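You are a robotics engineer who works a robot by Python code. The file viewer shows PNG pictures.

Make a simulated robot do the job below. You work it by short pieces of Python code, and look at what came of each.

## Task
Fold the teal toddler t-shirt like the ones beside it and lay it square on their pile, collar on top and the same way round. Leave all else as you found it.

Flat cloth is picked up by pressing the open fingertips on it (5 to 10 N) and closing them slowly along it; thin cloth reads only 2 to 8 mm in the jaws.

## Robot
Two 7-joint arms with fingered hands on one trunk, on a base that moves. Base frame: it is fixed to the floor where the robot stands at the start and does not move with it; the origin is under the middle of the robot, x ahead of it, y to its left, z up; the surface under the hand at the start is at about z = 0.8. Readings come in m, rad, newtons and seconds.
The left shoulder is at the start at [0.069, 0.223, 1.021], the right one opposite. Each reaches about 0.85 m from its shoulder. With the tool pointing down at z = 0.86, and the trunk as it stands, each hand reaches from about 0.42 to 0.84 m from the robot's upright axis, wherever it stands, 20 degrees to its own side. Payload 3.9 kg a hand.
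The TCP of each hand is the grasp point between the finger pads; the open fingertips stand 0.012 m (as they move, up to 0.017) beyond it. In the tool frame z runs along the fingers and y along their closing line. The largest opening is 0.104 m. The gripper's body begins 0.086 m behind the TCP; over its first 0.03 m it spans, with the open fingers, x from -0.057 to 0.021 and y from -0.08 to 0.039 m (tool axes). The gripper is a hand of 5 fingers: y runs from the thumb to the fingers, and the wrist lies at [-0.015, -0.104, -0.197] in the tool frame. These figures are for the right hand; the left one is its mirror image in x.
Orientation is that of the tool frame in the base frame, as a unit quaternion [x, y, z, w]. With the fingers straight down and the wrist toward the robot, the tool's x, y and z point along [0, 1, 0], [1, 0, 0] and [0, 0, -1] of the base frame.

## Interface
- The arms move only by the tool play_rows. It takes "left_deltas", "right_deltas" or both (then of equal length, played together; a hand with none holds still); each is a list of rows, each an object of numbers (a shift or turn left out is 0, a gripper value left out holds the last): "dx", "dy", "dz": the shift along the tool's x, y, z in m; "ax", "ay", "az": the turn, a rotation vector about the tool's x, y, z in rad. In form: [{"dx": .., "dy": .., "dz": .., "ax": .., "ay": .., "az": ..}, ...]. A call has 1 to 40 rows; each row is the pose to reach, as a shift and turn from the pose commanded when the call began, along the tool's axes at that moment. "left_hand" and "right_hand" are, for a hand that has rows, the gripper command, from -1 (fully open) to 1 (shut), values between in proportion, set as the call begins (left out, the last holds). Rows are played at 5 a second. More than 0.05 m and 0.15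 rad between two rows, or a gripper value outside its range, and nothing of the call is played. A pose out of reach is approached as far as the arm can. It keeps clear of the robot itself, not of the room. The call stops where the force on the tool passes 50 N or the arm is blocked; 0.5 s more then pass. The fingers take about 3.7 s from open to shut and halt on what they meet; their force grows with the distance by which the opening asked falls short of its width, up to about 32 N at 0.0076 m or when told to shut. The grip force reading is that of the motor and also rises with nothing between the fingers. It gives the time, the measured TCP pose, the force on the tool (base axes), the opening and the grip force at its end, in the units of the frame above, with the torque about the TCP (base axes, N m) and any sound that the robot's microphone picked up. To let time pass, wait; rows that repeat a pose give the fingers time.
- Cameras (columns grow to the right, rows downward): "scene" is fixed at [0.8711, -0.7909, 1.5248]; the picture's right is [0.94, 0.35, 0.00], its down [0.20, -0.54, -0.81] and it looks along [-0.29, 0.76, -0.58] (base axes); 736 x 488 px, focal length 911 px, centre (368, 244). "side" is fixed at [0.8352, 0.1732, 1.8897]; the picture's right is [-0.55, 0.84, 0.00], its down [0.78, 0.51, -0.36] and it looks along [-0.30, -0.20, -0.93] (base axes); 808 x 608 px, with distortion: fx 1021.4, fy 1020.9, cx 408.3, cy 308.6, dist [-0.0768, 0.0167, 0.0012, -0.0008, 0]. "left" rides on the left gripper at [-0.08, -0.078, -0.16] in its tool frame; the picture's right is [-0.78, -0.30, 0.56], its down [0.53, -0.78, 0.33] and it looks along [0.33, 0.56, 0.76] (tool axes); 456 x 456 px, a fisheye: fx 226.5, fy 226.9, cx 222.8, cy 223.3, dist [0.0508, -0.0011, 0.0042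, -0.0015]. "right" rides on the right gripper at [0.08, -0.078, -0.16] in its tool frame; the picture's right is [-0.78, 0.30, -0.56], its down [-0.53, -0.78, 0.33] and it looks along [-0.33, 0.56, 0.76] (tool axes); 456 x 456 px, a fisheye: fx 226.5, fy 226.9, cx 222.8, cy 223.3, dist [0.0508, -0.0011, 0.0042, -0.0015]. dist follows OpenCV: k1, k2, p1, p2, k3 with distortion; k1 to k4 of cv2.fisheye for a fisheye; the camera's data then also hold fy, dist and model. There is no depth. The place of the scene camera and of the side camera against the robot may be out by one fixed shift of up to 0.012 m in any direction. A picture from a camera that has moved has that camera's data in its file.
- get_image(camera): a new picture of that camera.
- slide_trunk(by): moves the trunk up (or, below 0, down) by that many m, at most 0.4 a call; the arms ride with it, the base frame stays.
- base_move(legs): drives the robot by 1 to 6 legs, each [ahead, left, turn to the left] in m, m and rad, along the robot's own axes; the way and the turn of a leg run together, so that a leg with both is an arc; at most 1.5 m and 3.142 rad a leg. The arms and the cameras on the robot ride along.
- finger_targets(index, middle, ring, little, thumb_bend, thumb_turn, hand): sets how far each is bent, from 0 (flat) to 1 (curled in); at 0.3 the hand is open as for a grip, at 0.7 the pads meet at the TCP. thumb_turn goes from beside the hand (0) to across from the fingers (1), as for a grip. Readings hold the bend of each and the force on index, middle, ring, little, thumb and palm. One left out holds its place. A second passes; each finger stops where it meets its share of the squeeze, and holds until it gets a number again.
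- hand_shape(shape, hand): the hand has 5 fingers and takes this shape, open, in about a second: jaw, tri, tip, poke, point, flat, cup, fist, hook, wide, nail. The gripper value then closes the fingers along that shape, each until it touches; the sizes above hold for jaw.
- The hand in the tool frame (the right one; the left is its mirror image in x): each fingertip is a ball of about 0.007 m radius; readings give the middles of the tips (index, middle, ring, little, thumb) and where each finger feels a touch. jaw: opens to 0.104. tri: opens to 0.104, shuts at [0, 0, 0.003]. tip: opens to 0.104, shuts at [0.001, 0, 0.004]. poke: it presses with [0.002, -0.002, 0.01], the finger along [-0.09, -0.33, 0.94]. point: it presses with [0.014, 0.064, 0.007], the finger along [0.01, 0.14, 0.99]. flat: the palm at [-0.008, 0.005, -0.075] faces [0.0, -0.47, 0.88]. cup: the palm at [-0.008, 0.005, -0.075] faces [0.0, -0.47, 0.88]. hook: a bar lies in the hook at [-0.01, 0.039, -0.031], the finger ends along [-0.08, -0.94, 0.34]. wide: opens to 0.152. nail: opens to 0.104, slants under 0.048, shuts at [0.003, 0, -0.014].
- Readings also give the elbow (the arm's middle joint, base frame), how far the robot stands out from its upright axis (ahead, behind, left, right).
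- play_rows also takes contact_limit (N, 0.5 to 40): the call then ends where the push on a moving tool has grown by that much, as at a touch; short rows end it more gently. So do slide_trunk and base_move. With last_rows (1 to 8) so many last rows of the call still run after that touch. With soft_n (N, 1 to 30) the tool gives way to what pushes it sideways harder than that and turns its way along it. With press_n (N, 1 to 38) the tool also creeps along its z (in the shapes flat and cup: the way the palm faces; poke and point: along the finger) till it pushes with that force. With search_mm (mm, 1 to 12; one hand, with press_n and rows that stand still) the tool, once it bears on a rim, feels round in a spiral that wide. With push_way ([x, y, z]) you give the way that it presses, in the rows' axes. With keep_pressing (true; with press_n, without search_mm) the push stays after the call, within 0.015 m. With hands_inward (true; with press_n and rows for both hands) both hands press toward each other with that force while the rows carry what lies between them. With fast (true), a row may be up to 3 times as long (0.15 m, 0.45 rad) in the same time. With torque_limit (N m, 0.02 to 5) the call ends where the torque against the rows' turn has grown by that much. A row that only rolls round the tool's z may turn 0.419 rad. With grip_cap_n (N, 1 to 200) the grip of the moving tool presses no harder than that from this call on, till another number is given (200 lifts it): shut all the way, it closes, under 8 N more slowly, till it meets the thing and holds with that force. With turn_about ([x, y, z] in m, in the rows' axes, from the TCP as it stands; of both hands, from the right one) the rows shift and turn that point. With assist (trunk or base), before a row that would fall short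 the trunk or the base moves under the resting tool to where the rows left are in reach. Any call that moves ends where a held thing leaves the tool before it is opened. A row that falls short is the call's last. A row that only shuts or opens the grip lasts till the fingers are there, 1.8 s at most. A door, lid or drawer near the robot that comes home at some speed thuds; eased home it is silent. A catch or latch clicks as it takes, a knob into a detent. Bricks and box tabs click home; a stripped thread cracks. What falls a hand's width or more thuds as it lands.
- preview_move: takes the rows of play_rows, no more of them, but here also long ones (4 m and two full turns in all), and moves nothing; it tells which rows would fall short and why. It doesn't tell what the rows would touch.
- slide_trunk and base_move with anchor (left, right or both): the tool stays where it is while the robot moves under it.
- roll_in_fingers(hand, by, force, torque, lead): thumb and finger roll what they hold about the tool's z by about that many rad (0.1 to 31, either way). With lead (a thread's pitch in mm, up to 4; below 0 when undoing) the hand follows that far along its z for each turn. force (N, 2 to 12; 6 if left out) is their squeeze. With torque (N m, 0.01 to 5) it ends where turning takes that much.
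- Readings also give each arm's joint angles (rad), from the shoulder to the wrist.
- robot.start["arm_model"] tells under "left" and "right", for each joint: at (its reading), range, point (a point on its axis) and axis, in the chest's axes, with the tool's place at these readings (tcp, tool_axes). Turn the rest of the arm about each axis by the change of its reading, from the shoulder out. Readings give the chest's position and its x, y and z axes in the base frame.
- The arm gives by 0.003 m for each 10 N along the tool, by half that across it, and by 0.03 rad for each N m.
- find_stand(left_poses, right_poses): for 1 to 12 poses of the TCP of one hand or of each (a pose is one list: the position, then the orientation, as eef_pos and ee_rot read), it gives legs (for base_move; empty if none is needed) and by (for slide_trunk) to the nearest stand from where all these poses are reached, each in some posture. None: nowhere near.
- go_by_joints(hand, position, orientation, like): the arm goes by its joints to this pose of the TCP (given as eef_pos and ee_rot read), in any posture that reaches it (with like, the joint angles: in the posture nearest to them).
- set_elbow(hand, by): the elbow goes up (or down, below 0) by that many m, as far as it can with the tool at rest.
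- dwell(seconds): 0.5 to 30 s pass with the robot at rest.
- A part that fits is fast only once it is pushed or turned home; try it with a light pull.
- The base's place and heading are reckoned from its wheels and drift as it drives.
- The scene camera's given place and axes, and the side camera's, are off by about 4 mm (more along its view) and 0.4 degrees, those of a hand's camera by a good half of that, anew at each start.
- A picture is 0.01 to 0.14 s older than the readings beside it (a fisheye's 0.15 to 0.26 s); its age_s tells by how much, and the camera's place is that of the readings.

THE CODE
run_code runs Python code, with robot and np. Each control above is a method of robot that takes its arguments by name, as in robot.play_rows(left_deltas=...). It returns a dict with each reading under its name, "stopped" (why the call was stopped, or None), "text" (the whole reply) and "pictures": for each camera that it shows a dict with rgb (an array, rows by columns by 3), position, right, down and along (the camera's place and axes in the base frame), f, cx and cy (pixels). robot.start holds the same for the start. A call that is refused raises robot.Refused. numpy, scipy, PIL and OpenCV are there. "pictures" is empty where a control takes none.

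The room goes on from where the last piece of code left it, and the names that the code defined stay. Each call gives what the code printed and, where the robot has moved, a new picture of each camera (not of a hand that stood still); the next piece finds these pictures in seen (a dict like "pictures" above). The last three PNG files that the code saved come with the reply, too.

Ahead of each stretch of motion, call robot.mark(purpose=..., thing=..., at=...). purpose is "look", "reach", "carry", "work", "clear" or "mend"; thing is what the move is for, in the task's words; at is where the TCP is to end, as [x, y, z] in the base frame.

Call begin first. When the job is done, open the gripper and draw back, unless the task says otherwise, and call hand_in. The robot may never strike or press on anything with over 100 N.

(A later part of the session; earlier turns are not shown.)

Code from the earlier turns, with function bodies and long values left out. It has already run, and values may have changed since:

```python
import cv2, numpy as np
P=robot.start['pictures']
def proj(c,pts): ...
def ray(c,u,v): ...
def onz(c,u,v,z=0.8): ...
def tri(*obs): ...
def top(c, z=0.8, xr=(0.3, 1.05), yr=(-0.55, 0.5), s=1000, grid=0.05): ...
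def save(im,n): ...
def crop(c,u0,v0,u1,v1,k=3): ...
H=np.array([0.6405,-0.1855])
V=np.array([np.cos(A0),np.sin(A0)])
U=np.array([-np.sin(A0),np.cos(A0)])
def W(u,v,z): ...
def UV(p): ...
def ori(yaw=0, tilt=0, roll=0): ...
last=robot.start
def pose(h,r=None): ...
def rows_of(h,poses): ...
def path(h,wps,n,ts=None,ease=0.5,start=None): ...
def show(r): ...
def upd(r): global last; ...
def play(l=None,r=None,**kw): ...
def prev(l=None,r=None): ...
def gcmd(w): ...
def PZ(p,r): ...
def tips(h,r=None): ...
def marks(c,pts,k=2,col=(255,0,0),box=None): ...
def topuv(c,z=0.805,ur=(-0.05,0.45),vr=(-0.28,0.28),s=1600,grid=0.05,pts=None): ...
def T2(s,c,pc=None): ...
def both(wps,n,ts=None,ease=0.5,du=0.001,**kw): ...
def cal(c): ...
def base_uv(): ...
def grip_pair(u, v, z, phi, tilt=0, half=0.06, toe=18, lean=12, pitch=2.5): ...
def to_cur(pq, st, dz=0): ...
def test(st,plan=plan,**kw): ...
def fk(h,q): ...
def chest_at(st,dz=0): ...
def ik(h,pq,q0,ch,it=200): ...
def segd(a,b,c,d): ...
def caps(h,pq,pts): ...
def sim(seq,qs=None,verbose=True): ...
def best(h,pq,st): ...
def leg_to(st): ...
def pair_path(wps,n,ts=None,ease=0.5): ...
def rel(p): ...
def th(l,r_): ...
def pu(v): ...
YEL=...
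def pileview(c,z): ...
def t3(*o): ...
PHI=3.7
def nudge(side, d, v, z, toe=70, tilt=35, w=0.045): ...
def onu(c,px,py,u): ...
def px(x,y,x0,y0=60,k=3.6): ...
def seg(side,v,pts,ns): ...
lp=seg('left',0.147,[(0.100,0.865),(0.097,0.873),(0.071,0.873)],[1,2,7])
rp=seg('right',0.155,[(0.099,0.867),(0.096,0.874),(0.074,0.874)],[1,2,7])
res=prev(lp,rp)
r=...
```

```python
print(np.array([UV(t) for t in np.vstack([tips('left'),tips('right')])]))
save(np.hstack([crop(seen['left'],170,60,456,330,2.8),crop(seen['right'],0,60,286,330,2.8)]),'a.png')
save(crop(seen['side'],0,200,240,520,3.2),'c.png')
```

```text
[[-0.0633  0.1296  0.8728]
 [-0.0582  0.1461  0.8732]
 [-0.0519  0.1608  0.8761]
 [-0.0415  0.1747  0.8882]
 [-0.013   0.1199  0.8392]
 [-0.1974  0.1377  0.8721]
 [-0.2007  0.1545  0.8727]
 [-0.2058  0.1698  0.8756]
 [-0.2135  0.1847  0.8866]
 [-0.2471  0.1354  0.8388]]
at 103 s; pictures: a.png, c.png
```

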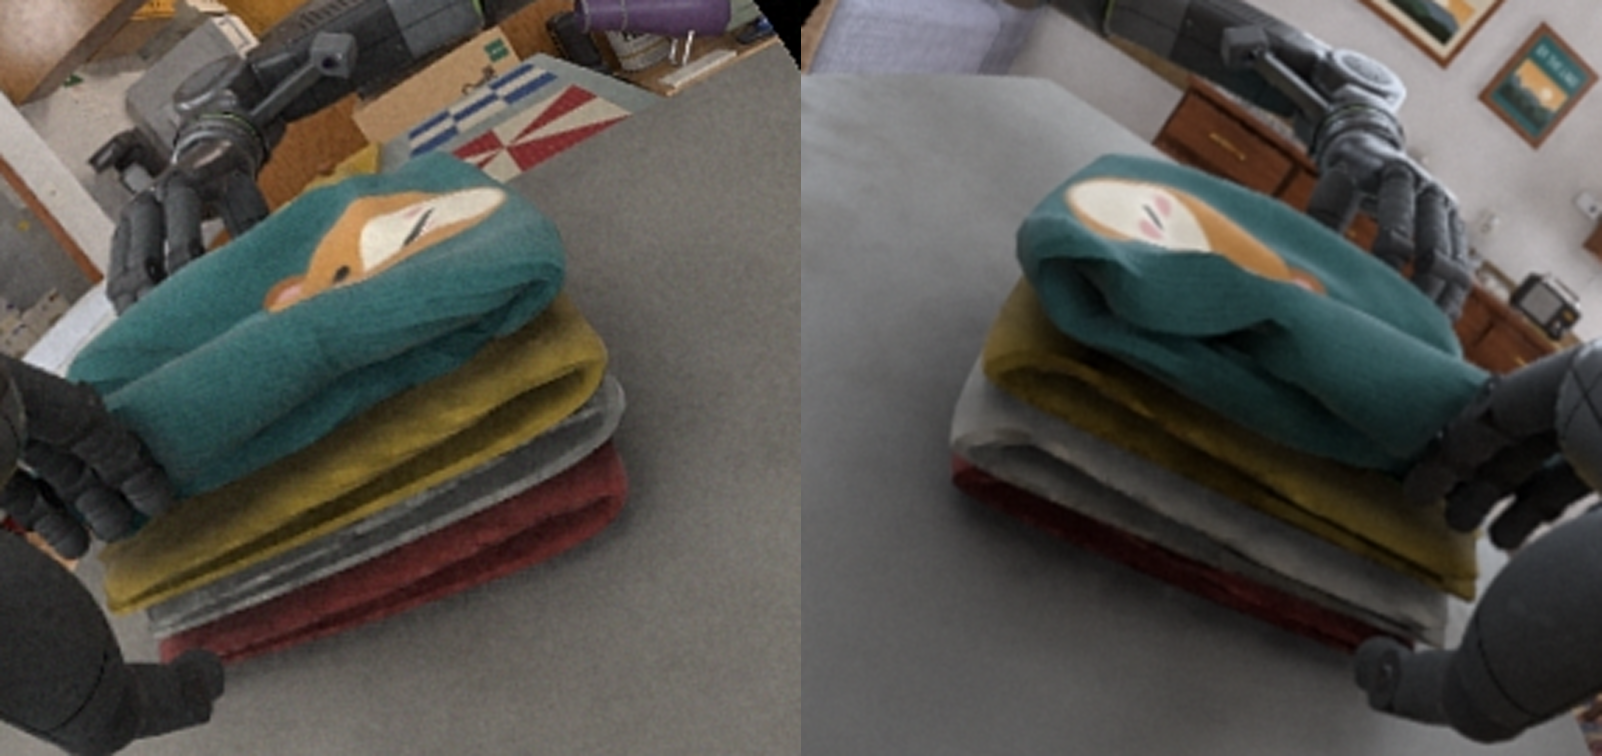

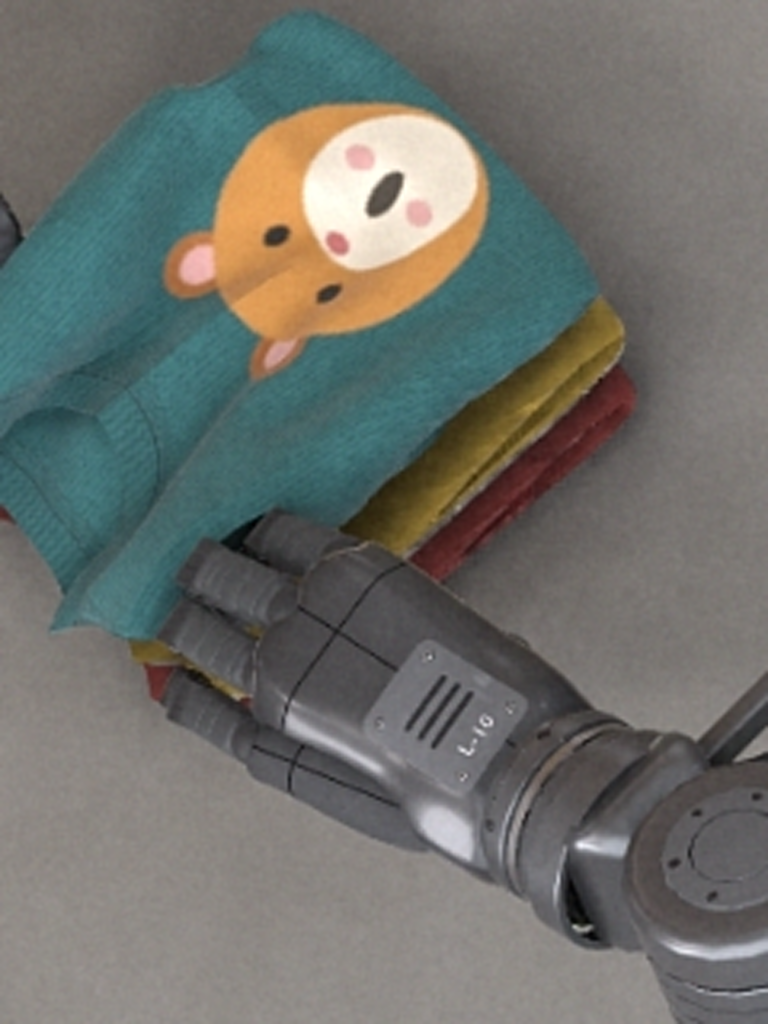

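```python
robot.mark(purpose="clear",thing="folded teal t-shirt on the pile",at=nudge('left',0.15,0.13,0.97,65,10)[0].tolist())
lp=path('left',[nudge('left',0.115,0.147,0.873,76)],7,ease=0.3);lp+=path('left',[nudge('left',0.145,0.143,0.90,72,28),nudge('left',0.15,0.13,0.97,62,12)],9,start=lp[-1])
rp=path('right',[nudge('right',0.115,0.155,0.874,76)],7,ease=0.3);rp+=path('right',[nudge('right',0.145,0.15,0.90,72,28),nudge('right',0.15,0.135,0.97,62,12)],9,start=rp[-1])
res=prev(lp,rp)
if 'every row' in res['text']: r=play(lp,rp)
```

```text
every row is in reach
left fingertips at the last pose, as now bent (base frame): [[0.755, -0.204, 0.97], [0.771, -0.199, 0.97], [0.786, -0.194, 0.974], [0.801, -0.189, 0.986], [0.743, -0.145, 0.958]]
right fingertips at the last pose, as now bent (base frame): [[0.682, -0.479, 0.97], [0.695, -0.49, 0.97], [0.707, -0.501, 0.974], [0.719, -0.511, 0.986], [0.649, -0.528, 0.959]]
t 106.5 stopped None
left uvz [0.0425 0.1041 0.968 ] F [-0.2, -0.2, -0.2] open 0.0461 grip 0.0 ff [0.0, 0.0, 0.0, 0.0, 0.0, 0.0] q [1.82, 0.548, -1.196, 1.019, 1.878, -1.216, -0.63]
right uvz [-0.3023  0.1113  0.9676] F [-0.2, -0.1, -0.2] open 0.0454 grip 0.1 ff [0.1, 0.0, 0.0, 0.1, 0.0, 0.1] q [1.787, 0.667, -1.127, 1.04, 1.901, -1.3, -0.719]
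at 107 s; pictures: scene, right, left, side
```

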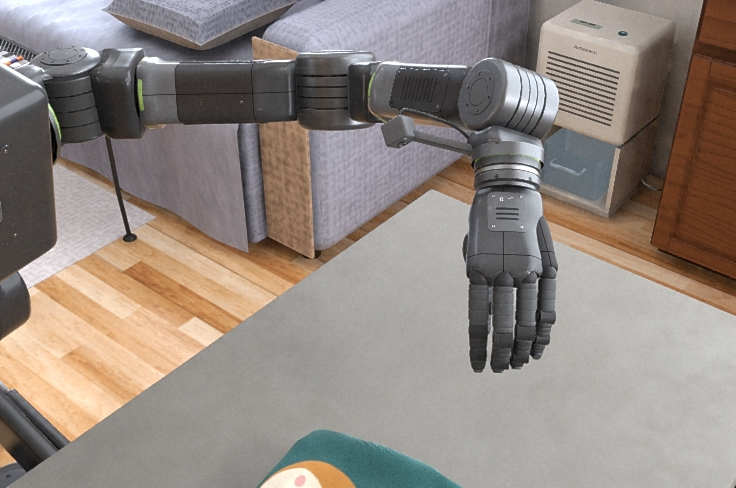

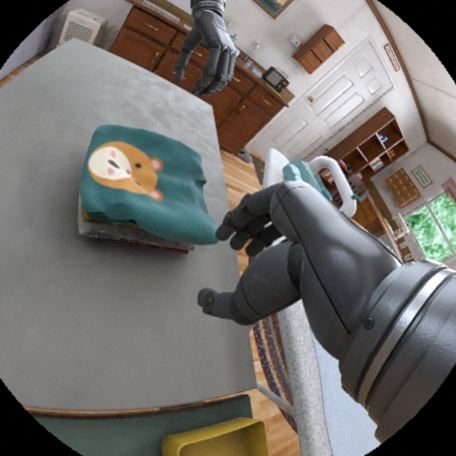

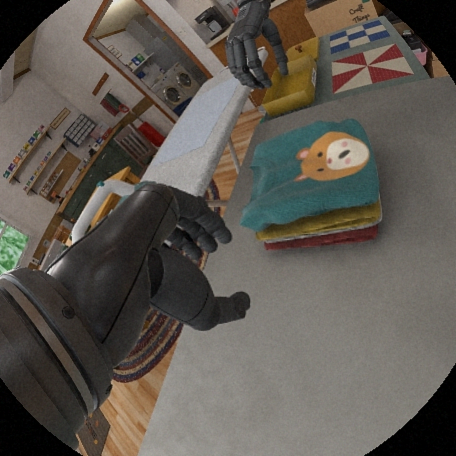

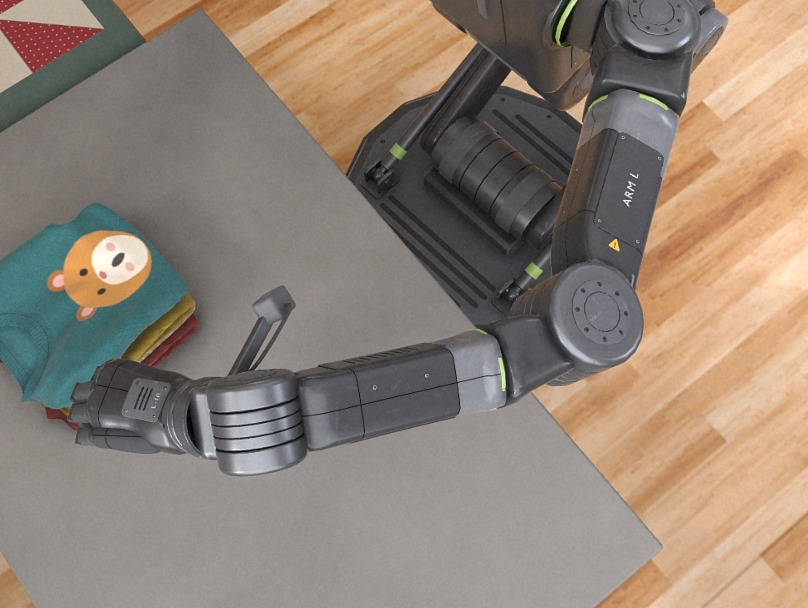

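```python
def pv(c,z): return topuv(c,z=z,ur=(-0.26,0.0),vr=(-0.04,0.23),s=2200,grid=0.02,pts=[W(u,v,z) for u,v in YEL])
save(np.hstack([pv(cal(seen['side']),0.878),pv(seen['left'],0.878),pv(seen['right'],0.878)]),'a.png')
save(np.hstack([crop(seen['left'],190,100,456,340,3),crop(seen['right'],0,100,266,340,3)]),'b.png')
save(crop(seen['side'],0,190,240,460,3.6),'c.png')
```

```text
at 107 s; pictures: a.png, b.png, c.png
```

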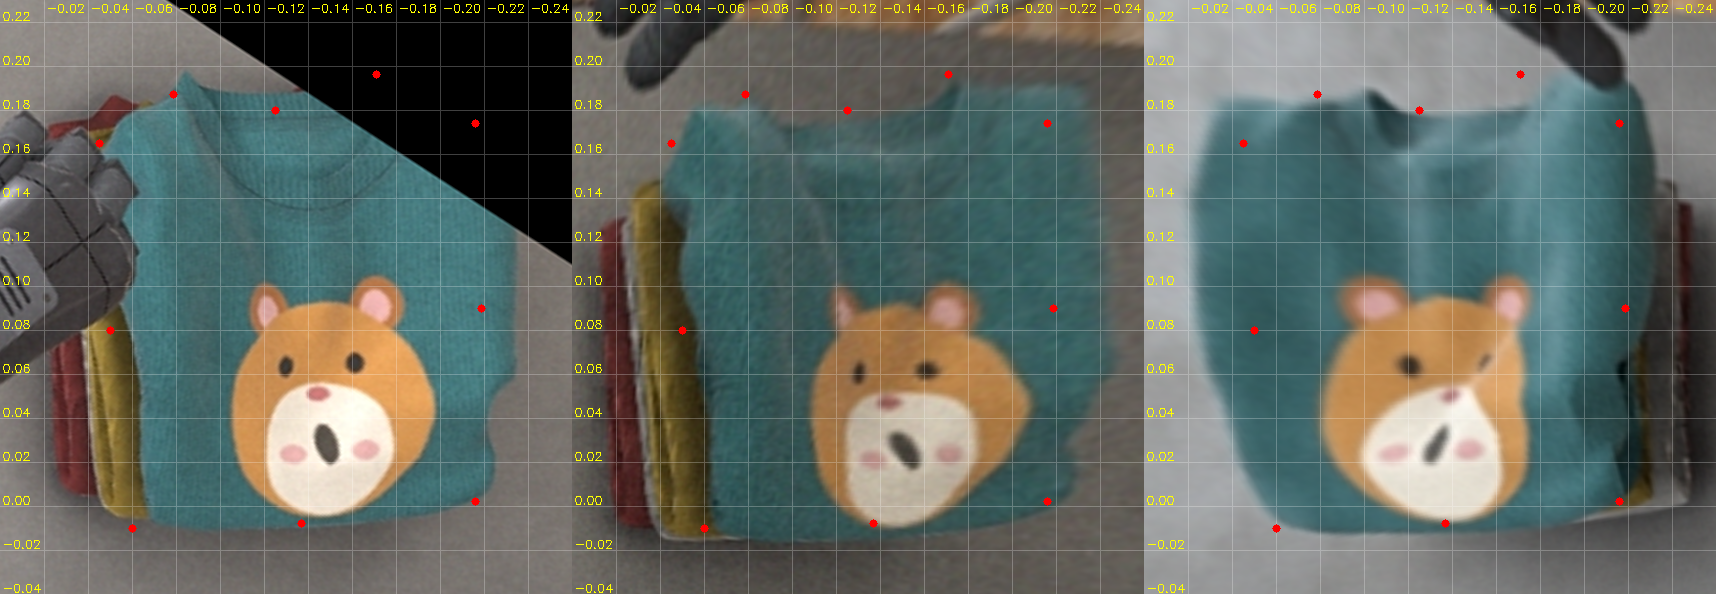

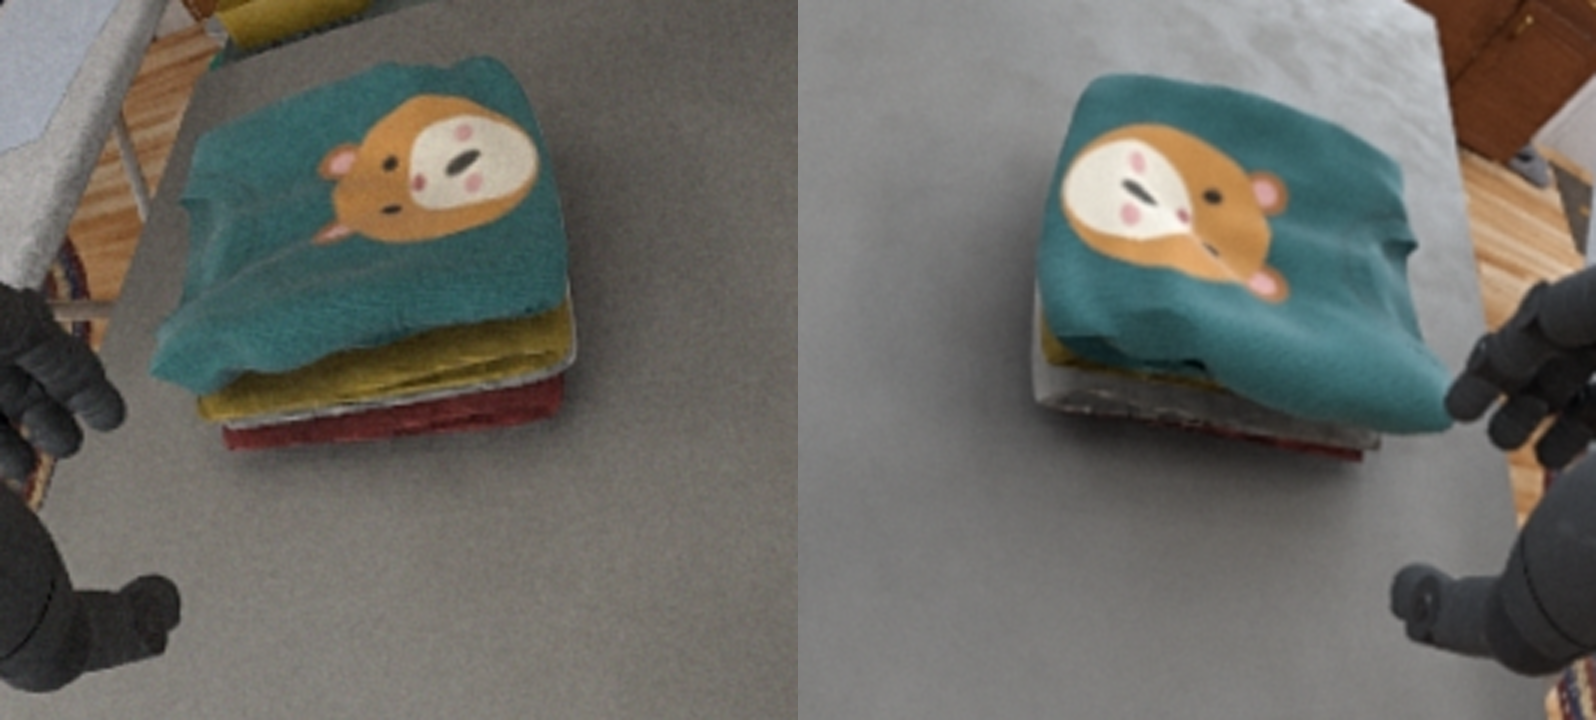

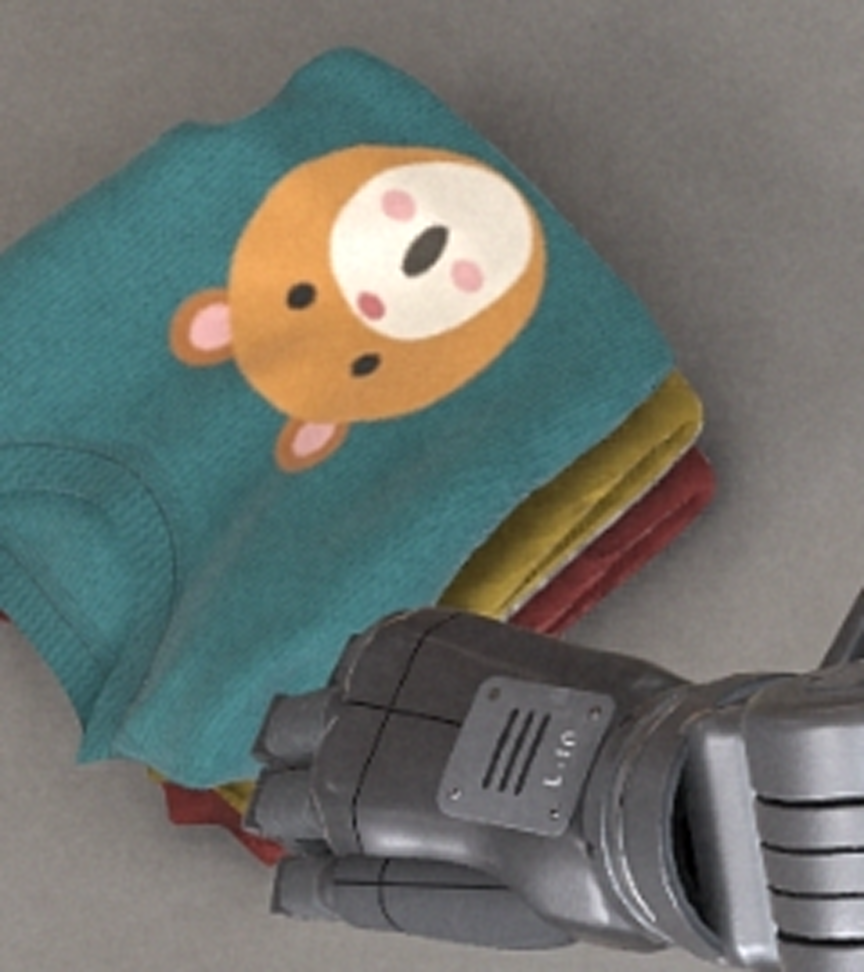

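```python
SD=cal(seen['side']);SC=cal(seen['scene']);LC=seen['left'];RC=seen['right']
print('nose',t3((SD,118,259.5),(LC,344,154),(RC,113,164)))
print('eye L',t3((SD,101.5,291),(LC,320,169.5),(RC,138,165.5)))
print('ear L',t3((SD,86,312),(LC,301,177),(RC,155.5,163.5)))
print('ear R',t3((SD,57,281),(LC,304,154),(RC,155.5,195)))
print('collar tip L',t3((SD,22,401),(LC,244,212),(RC,206,181)))
print('collar tip R',t3((LC,250,166),(RC,211,217)))
def mask(c):
    h=cv2.cvtColor(np.ascontiguousarray(c['rgb']),cv2.COLOR_RGB2HSV)
    m=((h[...,0]>75)&(h[...,0]<100)&(h[...,1]>70)).astype(np.uint8)
    m=cv2.morphologyEx(m,cv2.MORPH_OPEN,np.ones((3,3),np.uint8))
    n,lab=cv2.connectedComponents(m);uv=proj(c,W(-0.08,0.05,0.88))[0].astype(int)
    k=lab[min(uv[1],m.shape[0]-1),uv[0]];cs,_=cv2.findContours((lab==k).astype(np.uint8),cv2.RETR_EXTERNAL,cv2.CHAIN_APPROX_NONE)
    o=np.zeros_like(m);cv2.drawContours(o,cs,-1,1,-1);return o
us=np.arange(-0.27,0,0.002);vs=np.arange(-0.04,0.23,0.002);zs=np.arange(0.856,0.92,0.002)
G=np.array(np.meshgrid(us,vs,zs,indexing='ij')).reshape(3,-1).T
Pw=np.c_[H+G[:,:1]*U+G[:,1:2]*V,G[:,2]];ok=np.ones(len(G),bool)
for c in(LC,RC,SD):
    m=mask(c);uv=np.round(proj(c,Pw)).astype(int);ins=(uv[:,0]>=0)&(uv[:,0]<m.shape[1])&(uv[:,1]>=0)&(uv[:,1]<m.shape[0])
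    if c is SD: cv2.fillPoly(m,[np.array([[66,400],[100,360],[140,360],[140,440],[66,440]])],1)
    val=np.ones(len(G),bool);val[ins]=m[uv[ins,1],uv[ins,0]]>0;ok&=val
O=ok.reshape(len(us),len(vs),len(zs))
for v in(0.0,0.02,0.05,0.08,0.11,0.14,0.16,0.175,0.185):
    j=np.argmin(abs(vs-v));a=O[:,j,:]
    if a.any(): print('v',v,'u',us[a.any(1)].max().round(3),us[a.any(1)].min().round(3),'hull top',zs[a.any(0)].max().round(3))
print('v range',vs[O.any((0,2))].min().round(3),vs[O.any((0,2))].max().round(3))
```

```text
nose (array([-0.1427,  0.0262,  0.8859]), [0.0026, 0.0027, 0.0007])
eye L (array([-0.1268,  0.0618,  0.8822]), [0.0015, 0.0025, 0.0012])
ear L (array([-0.1157,  0.0877,  0.8866]), [0.0019, 0.0025, 0.001])
ear R (array([-0.1697,  0.0908,  0.8793]), [0.002, 0.0036, 0.0019])
collar tip L (array([-0.0898,  0.1969,  0.8633]), [0.0015, 0.0046, 0.0034])
collar tip R (array([-0.1768,  0.1906,  0.8761]), [0.0016, 0.0016])
v 0.0 u -0.068 -0.11 hull top 0.902
v 0.02 u -0.062 -0.096 hull top 0.904
v 0.05 u -0.06 -0.092 hull top 0.91
v 0.08 u -0.054 -0.102 hull top 0.914
v 0.11 u -0.046 -0.132 hull top 0.912
v 0.14 u -0.04 -0.126 hull top 0.902
v 0.16 u -0.046 -0.118 hull top 0.894
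v 0.175 u -0.054 -0.112 hull top 0.884
v 0.185 u -0.08 -0.096 hull top 0.868
v range -0.01 0.188
at 107 s; pictures: none, as the robot has not moved
```

```python
def mask2(c):
    m=mask(c)
    pts=proj(c,[W(u,v,0.883) for u,v in[(-0.09,-0.004),(-0.09,0.11),(-0.195,0.11),(-0.195,0.03),(-0.185,0.0),(-0.14,-0.005)]]).astype(np.int32)
    cv2.fillPoly(m,[pts],1);m=cv2.morphologyEx(m,cv2.MORPH_CLOSE,np.ones((7,7),np.uint8))
    h=cv2.cvtColor(np.ascontiguousarray(c['rgb']),cv2.COLOR_RGB2HSV)
    t=((h[...,0]>75)&(h[...,0]<103)&(h[...,1]>50)).astype(np.uint8)|m
    t=cv2.morphologyEx(t,cv2.MORPH_OPEN,np.ones((3,3),np.uint8));t=cv2.morphologyEx(t,cv2.MORPH_CLOSE,np.ones((5,5),np.uint8))
    n,lab=cv2.connectedComponents(t);uv=proj(c,W(-0.13,0.05,0.88))[0].astype(int)
    cs,_=cv2.findContours((lab==lab[uv[1],uv[0]]).astype(np.uint8),cv2.RETR_EXTERNAL,cv2.CHAIN_APPROX_NONE)
    o=np.zeros_like(m);cv2.drawContours(o,cs,-1,1,-1);return o,cs
ok=np.ones(len(G),bool);ims=[]
for c in(LC,RC,SD):
    m,cs=mask2(c);im=np.ascontiguousarray(c['rgb']).copy();cv2.drawContours(im,cs,-1,(255,0,0),1);ims.append(im)
    uv=np.round(proj(c,Pw)).astype(int);ins=(uv[:,0]>=0)&(uv[:,0]<m.shape[1])&(uv[:,1]>=0)&(uv[:,1]<m.shape[0])
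    if c is SD: cv2.fillPoly(m,[np.array([[66,400],[100,360],[140,360],[140,440],[66,440]])],1)
    val=np.ones(len(G),bool);val[ins]=m[uv[ins,1],uv[ins,0]]>0;ok&=val
O=ok.reshape(len(us),len(vs),len(zs))
for v in(0.0,0.02,0.05,0.08,0.11,0.14,0.16,0.175,0.185):
    j=np.argmin(abs(vs-v));a=O[:,j,:]
    if a.any(): print('v',v,'u',us[a.any(1)].max().round(3),us[a.any(1)].min().round(3),'yellow',np.interp(v,[-0.01,0.08,0.165],[-0.06,-0.05,-0.045]).round(3),-0.217)
fp=O.any(2);ij=np.argwhere(fp);q=np.c_[us[ij[:,0]],vs[ij[:,1]]]
print('centre',q.mean(0).round(3),'area',fp.sum()*4e-6,'rect',cv2.minAreaRect((q*1000).astype(np.float32)))
yy=(YEL*1000).astype(np.float32);M=cv2.moments(yy);print('yellow centre',M['m10']/M['m00'],M['m01']/M['m00'],'area',M['m00']/1e6,'rect',cv2.minAreaRect(yy))
save(cv2.resize(np.hstack([ims[0][80:320,200:440],ims[1][80:320,20:260],ims[2][190:430,0:240]]),None,fx=2.3,fy=2.3),'a.png')
```

```text
v 0.0 u -0.066 -0.208 yellow -0.059 -0.217
v 0.02 u -0.062 -0.222 yellow -0.057 -0.217
v 0.05 u -0.058 -0.222 yellow -0.053 -0.217
v 0.08 u -0.052 -0.228 yellow -0.05 -0.217
v 0.11 u -0.044 -0.232 yellow -0.048 -0.217
v 0.14 u -0.038 -0.23 yellow -0.046 -0.217
v 0.16 u -0.046 -0.23 yellow -0.045 -0.217
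v 0.175 u -0.054 -0.228 yellow -0.045 -0.217
v 0.185 u -0.076 -0.226 yellow -0.045 -0.217
centre [-0.14   0.096] area 0.035572 rect ((-141.1126708984375, 95.27387237548828), (212.4080047607422, 195.3654327392578), 82.61395263671875)
yellow centre -133.92719549280332 90.3361476960699 area 0.0316235 rect ((-135.00689697265625, 92.88276672363281), (201.65142822265625, 171.23342895507812), 86.633544921875)
at 107 s; pictures: a.png
```

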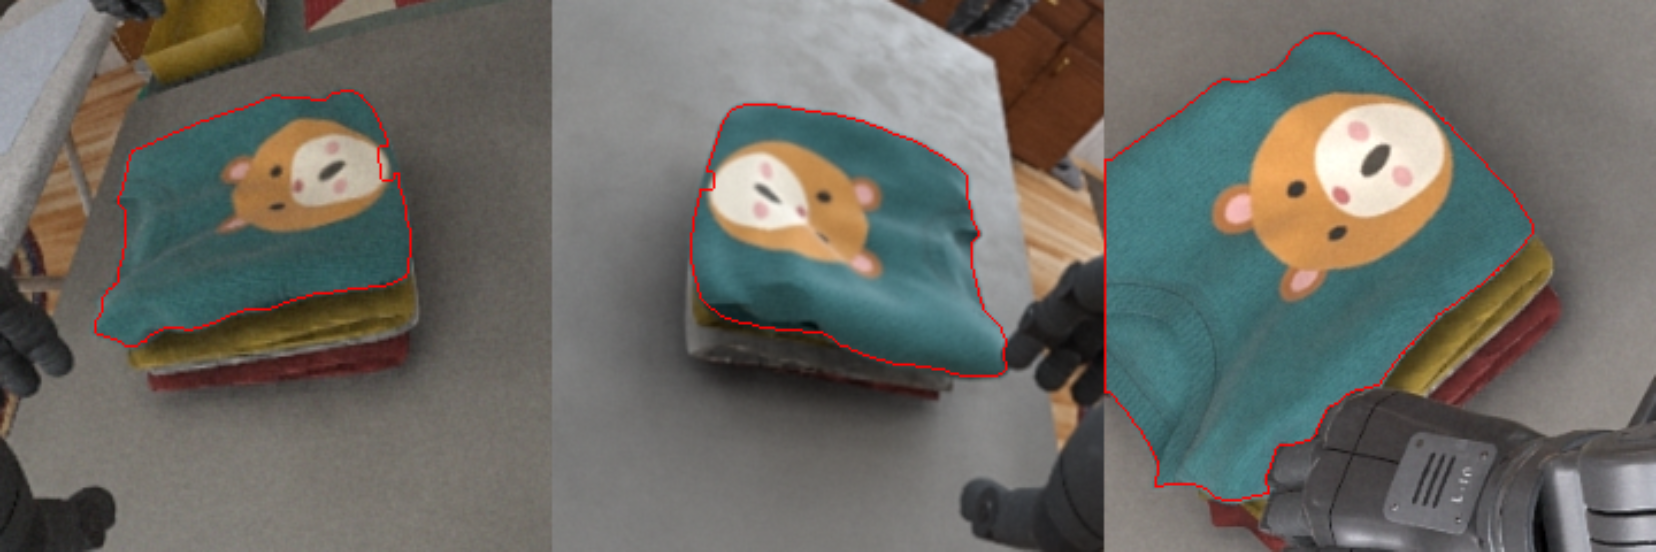

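```python
gl=(W(0.05,-0.10,0.96),ori(PHI-18,30));gr=(W(-0.32,-0.08,0.96),ori(PHI+18,30))
robot.mark(purpose="clear",thing="hands back from the pile",at=gl[0].tolist())
lp=path('left',[gl],12);rp=path('right',[gr],12)
res=prev(lp,rp)
if 'every row' in res['text']: r=play(lp,rp,left_hand=-1,right_hand=-1)
```

```text
every row is in reach
left fingertips at the last pose, as now bent (base frame): [[0.578, -0.13, 0.971], [0.587, -0.116, 0.971], [0.593, -0.101, 0.975], [0.597, -0.085, 0.986], [0.535, -0.099, 0.942]]
right fingertips at the last pose, as now bent (base frame): [[0.505, -0.463, 0.972], [0.507, -0.48, 0.972], [0.507, -0.496, 0.975], [0.504, -0.513, 0.987], [0.454, -0.475, 0.943]]
t 109.4 stopped None
left uvz [ 0.05   -0.1002  0.9597] F [0.4, -0.1, -0.7] open 0.0982 grip 0.1 ff [0.0, 0.0, 0.1, 0.0, 0.1, 0.0] q [1.754, 1.166, -1.265, 2.491, 0.75, -1.164, 1.175]
right uvz [-0.3206 -0.0803  0.9602] F [0.0, 0.0, -0.4] open 0.0991 grip 0.0 ff [0.0, 0.1, 0.1, 0.0, 0.1, 0.0] q [1.635, 1.374, -1.14, 2.468, 0.88, -0.983, 0.993]
at 109 s; pictures: scene, right, left, side
```

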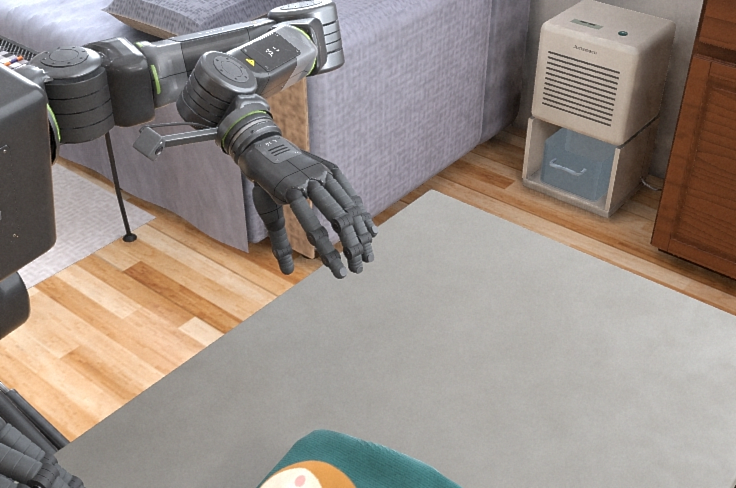

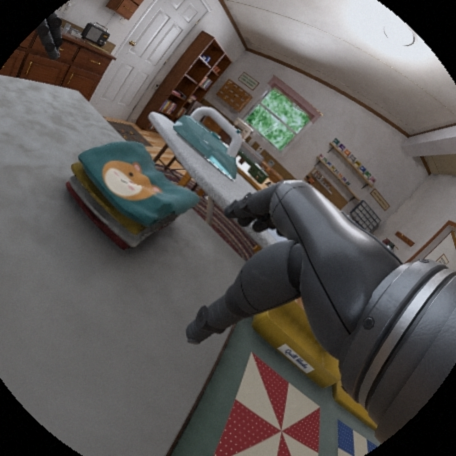

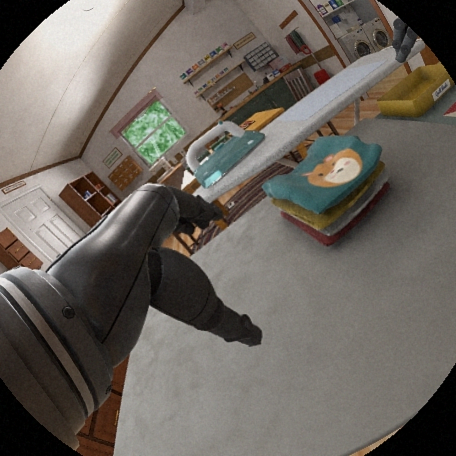

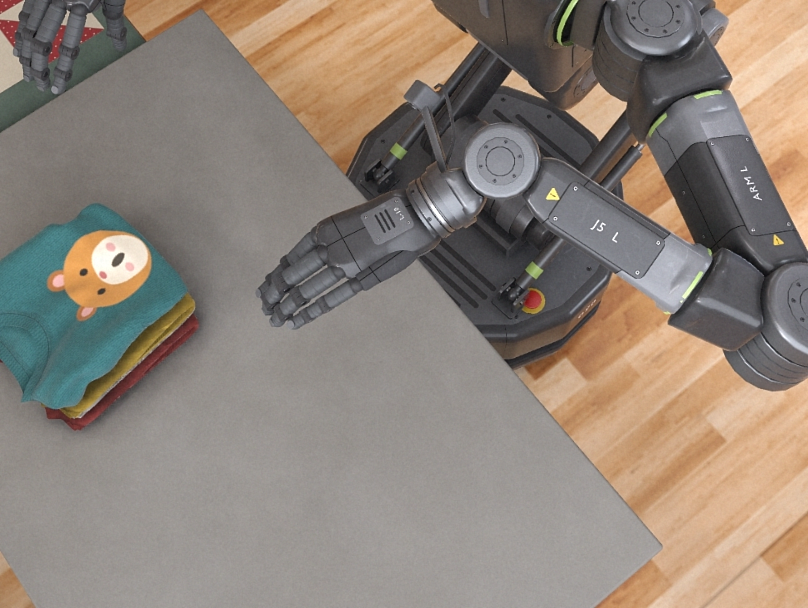

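```python
print(last['left_opening'],last['right_opening'])
save(np.hstack([crop(P['side'],0,190,240,460,3.3),crop(seen['side'],0,190,240,460,3.3)]),'a.png')
save(np.hstack([crop(seen['left'],230,110,410,290,4.4),crop(seen['right'],40,110,220,290,4.4)]),'b.png')
save(pileview(cal(seen['side']),0.88),'c.png')
```

```text
0.0982 0.0991
at 109 s; pictures: a.png, b.png, c.png
```

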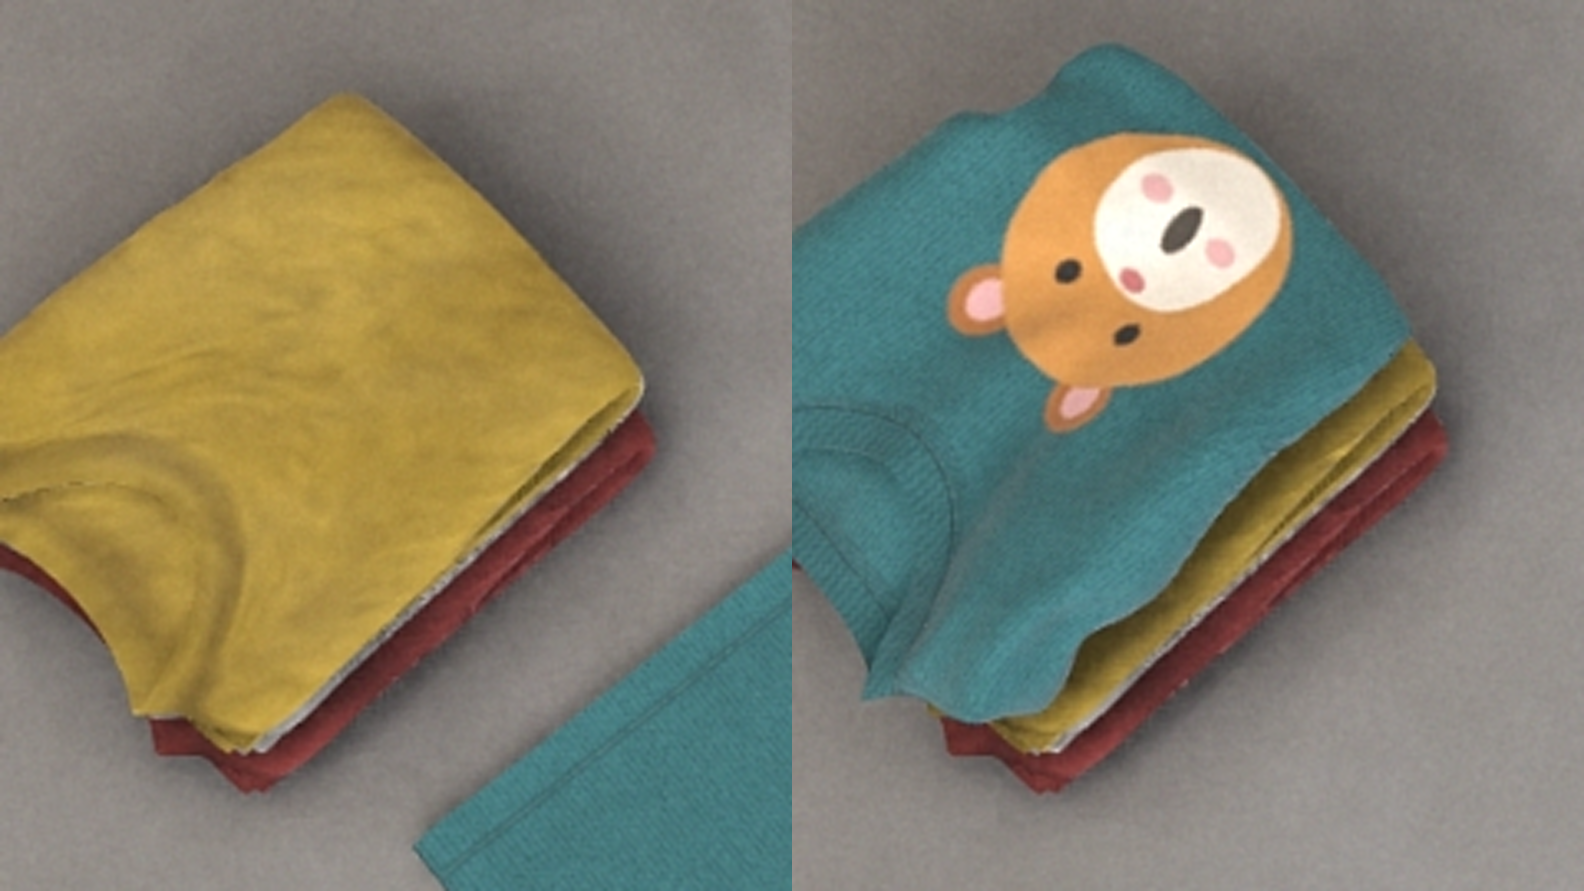

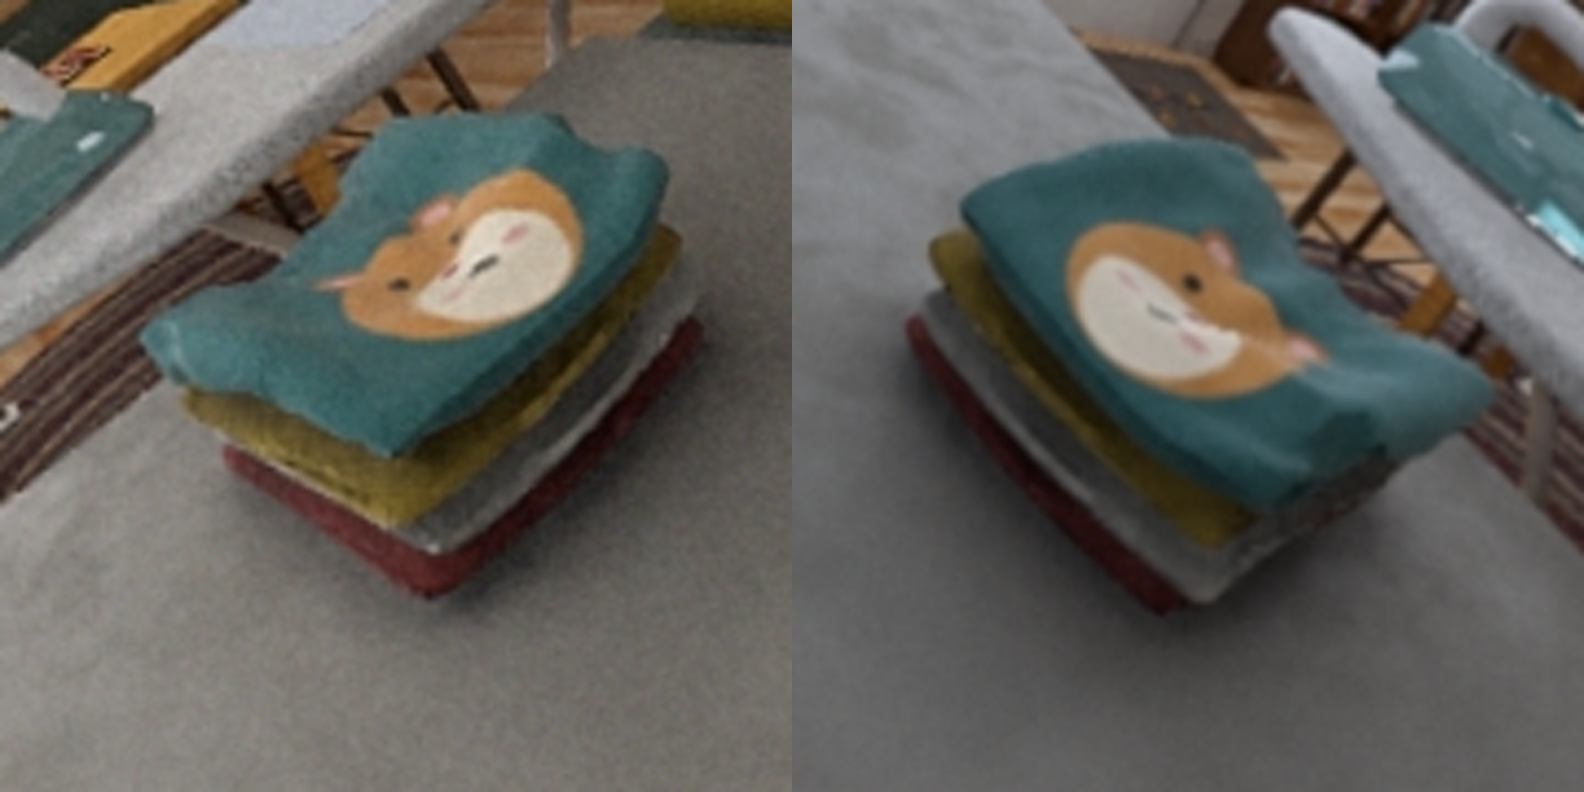

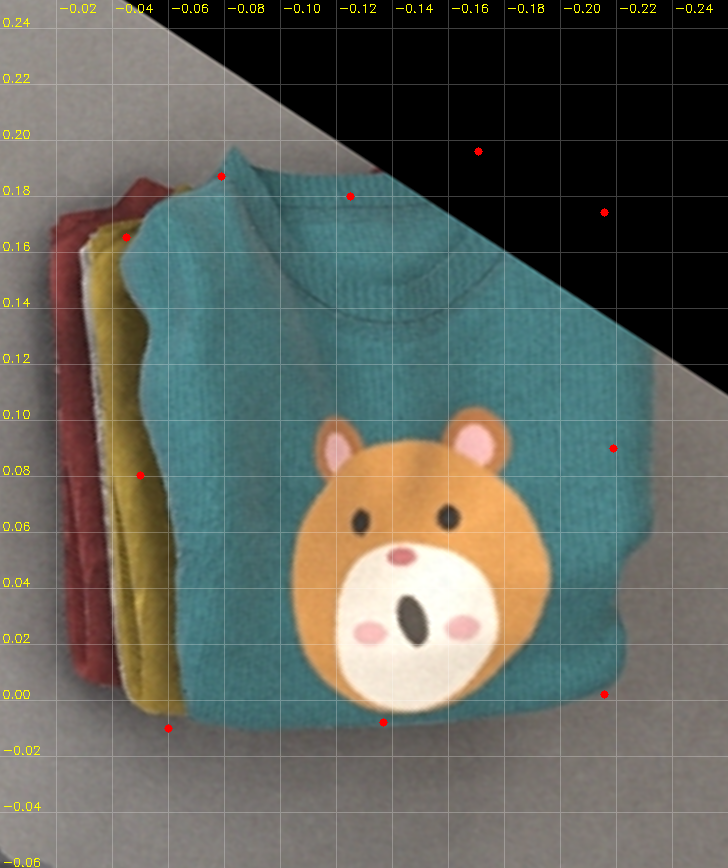

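```python
ok2=ok.copy()
for c in(seen['left'],seen['right']):
    m,cs=mask2(c);uv=np.round(proj(c,Pw)).astype(int);ins=(uv[:,0]>=0)&(uv[:,0]<m.shape[1])&(uv[:,1]>=0)&(uv[:,1]<m.shape[0])
    val=np.ones(len(G),bool);val[ins]=m[uv[ins,1],uv[ins,0]]>0;ok2&=val
O=ok2.reshape(len(us),len(vs),len(zs));Hh=np.where(O,zs[None,None,:],0).max(2)
print('u',us[20:116:8].round(3))
for j in range(20,112,10): print('v %.2f'%vs[j],np.where(Hh[20:116:8,j]>0,(Hh[20:116:8,j]-0.86)*1000,-9).round().astype(int))
fp=O.any(2);ij=np.argwhere(fp);q=np.c_[us[ij[:,0]],vs[ij[:,1]]];print(q.mean(0).round(3),fp.sum()*4e-6,cv2.minAreaRect((q*1000).astype(np.float32)))
```

```text
u [-0.23  -0.214 -0.198 -0.182 -0.166 -0.15  -0.134 -0.118 -0.102 -0.086
 -0.07  -0.054]
v 0.00 [-9 -9 28 44 60 60 60 60 52 40 28 -9]
v 0.02 [-9 24 36 48 60 60 60 60 60 46 34 -9]
v 0.04 [-9 28 44 56 60 60 60 60 60 52 40 -9]
v 0.06 [-9 34 44 56 58 60 60 54 56 52 44 -9]
v 0.08 [-9 32 44 50 54 50 46 48 46 46 46 34]
v 0.10 [22 32 42 42 42 42 36 38 36 38 46 34]
v 0.12 [20 30 40 34 32 30 30 28 24 32 40 34]
v 0.14 [-9 28 34 28 24 20 20 20 20 28 32 36]
v 0.16 [-9 26 28 22 12 12 10  8 12 20 26 28]
v 0.18 [-9 18 18  8  2  6  2 -2  4 12 16 -9]
[-0.141  0.095] 0.034648 ((-138.902587890625, 98.50984191894531), (214.65049743652344, 185.7428741455078), 86.3086166381836)
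at 109 s; pictures: none, as the robot has not moved
```

Request:
hand_in()

```text
Handed in.
```

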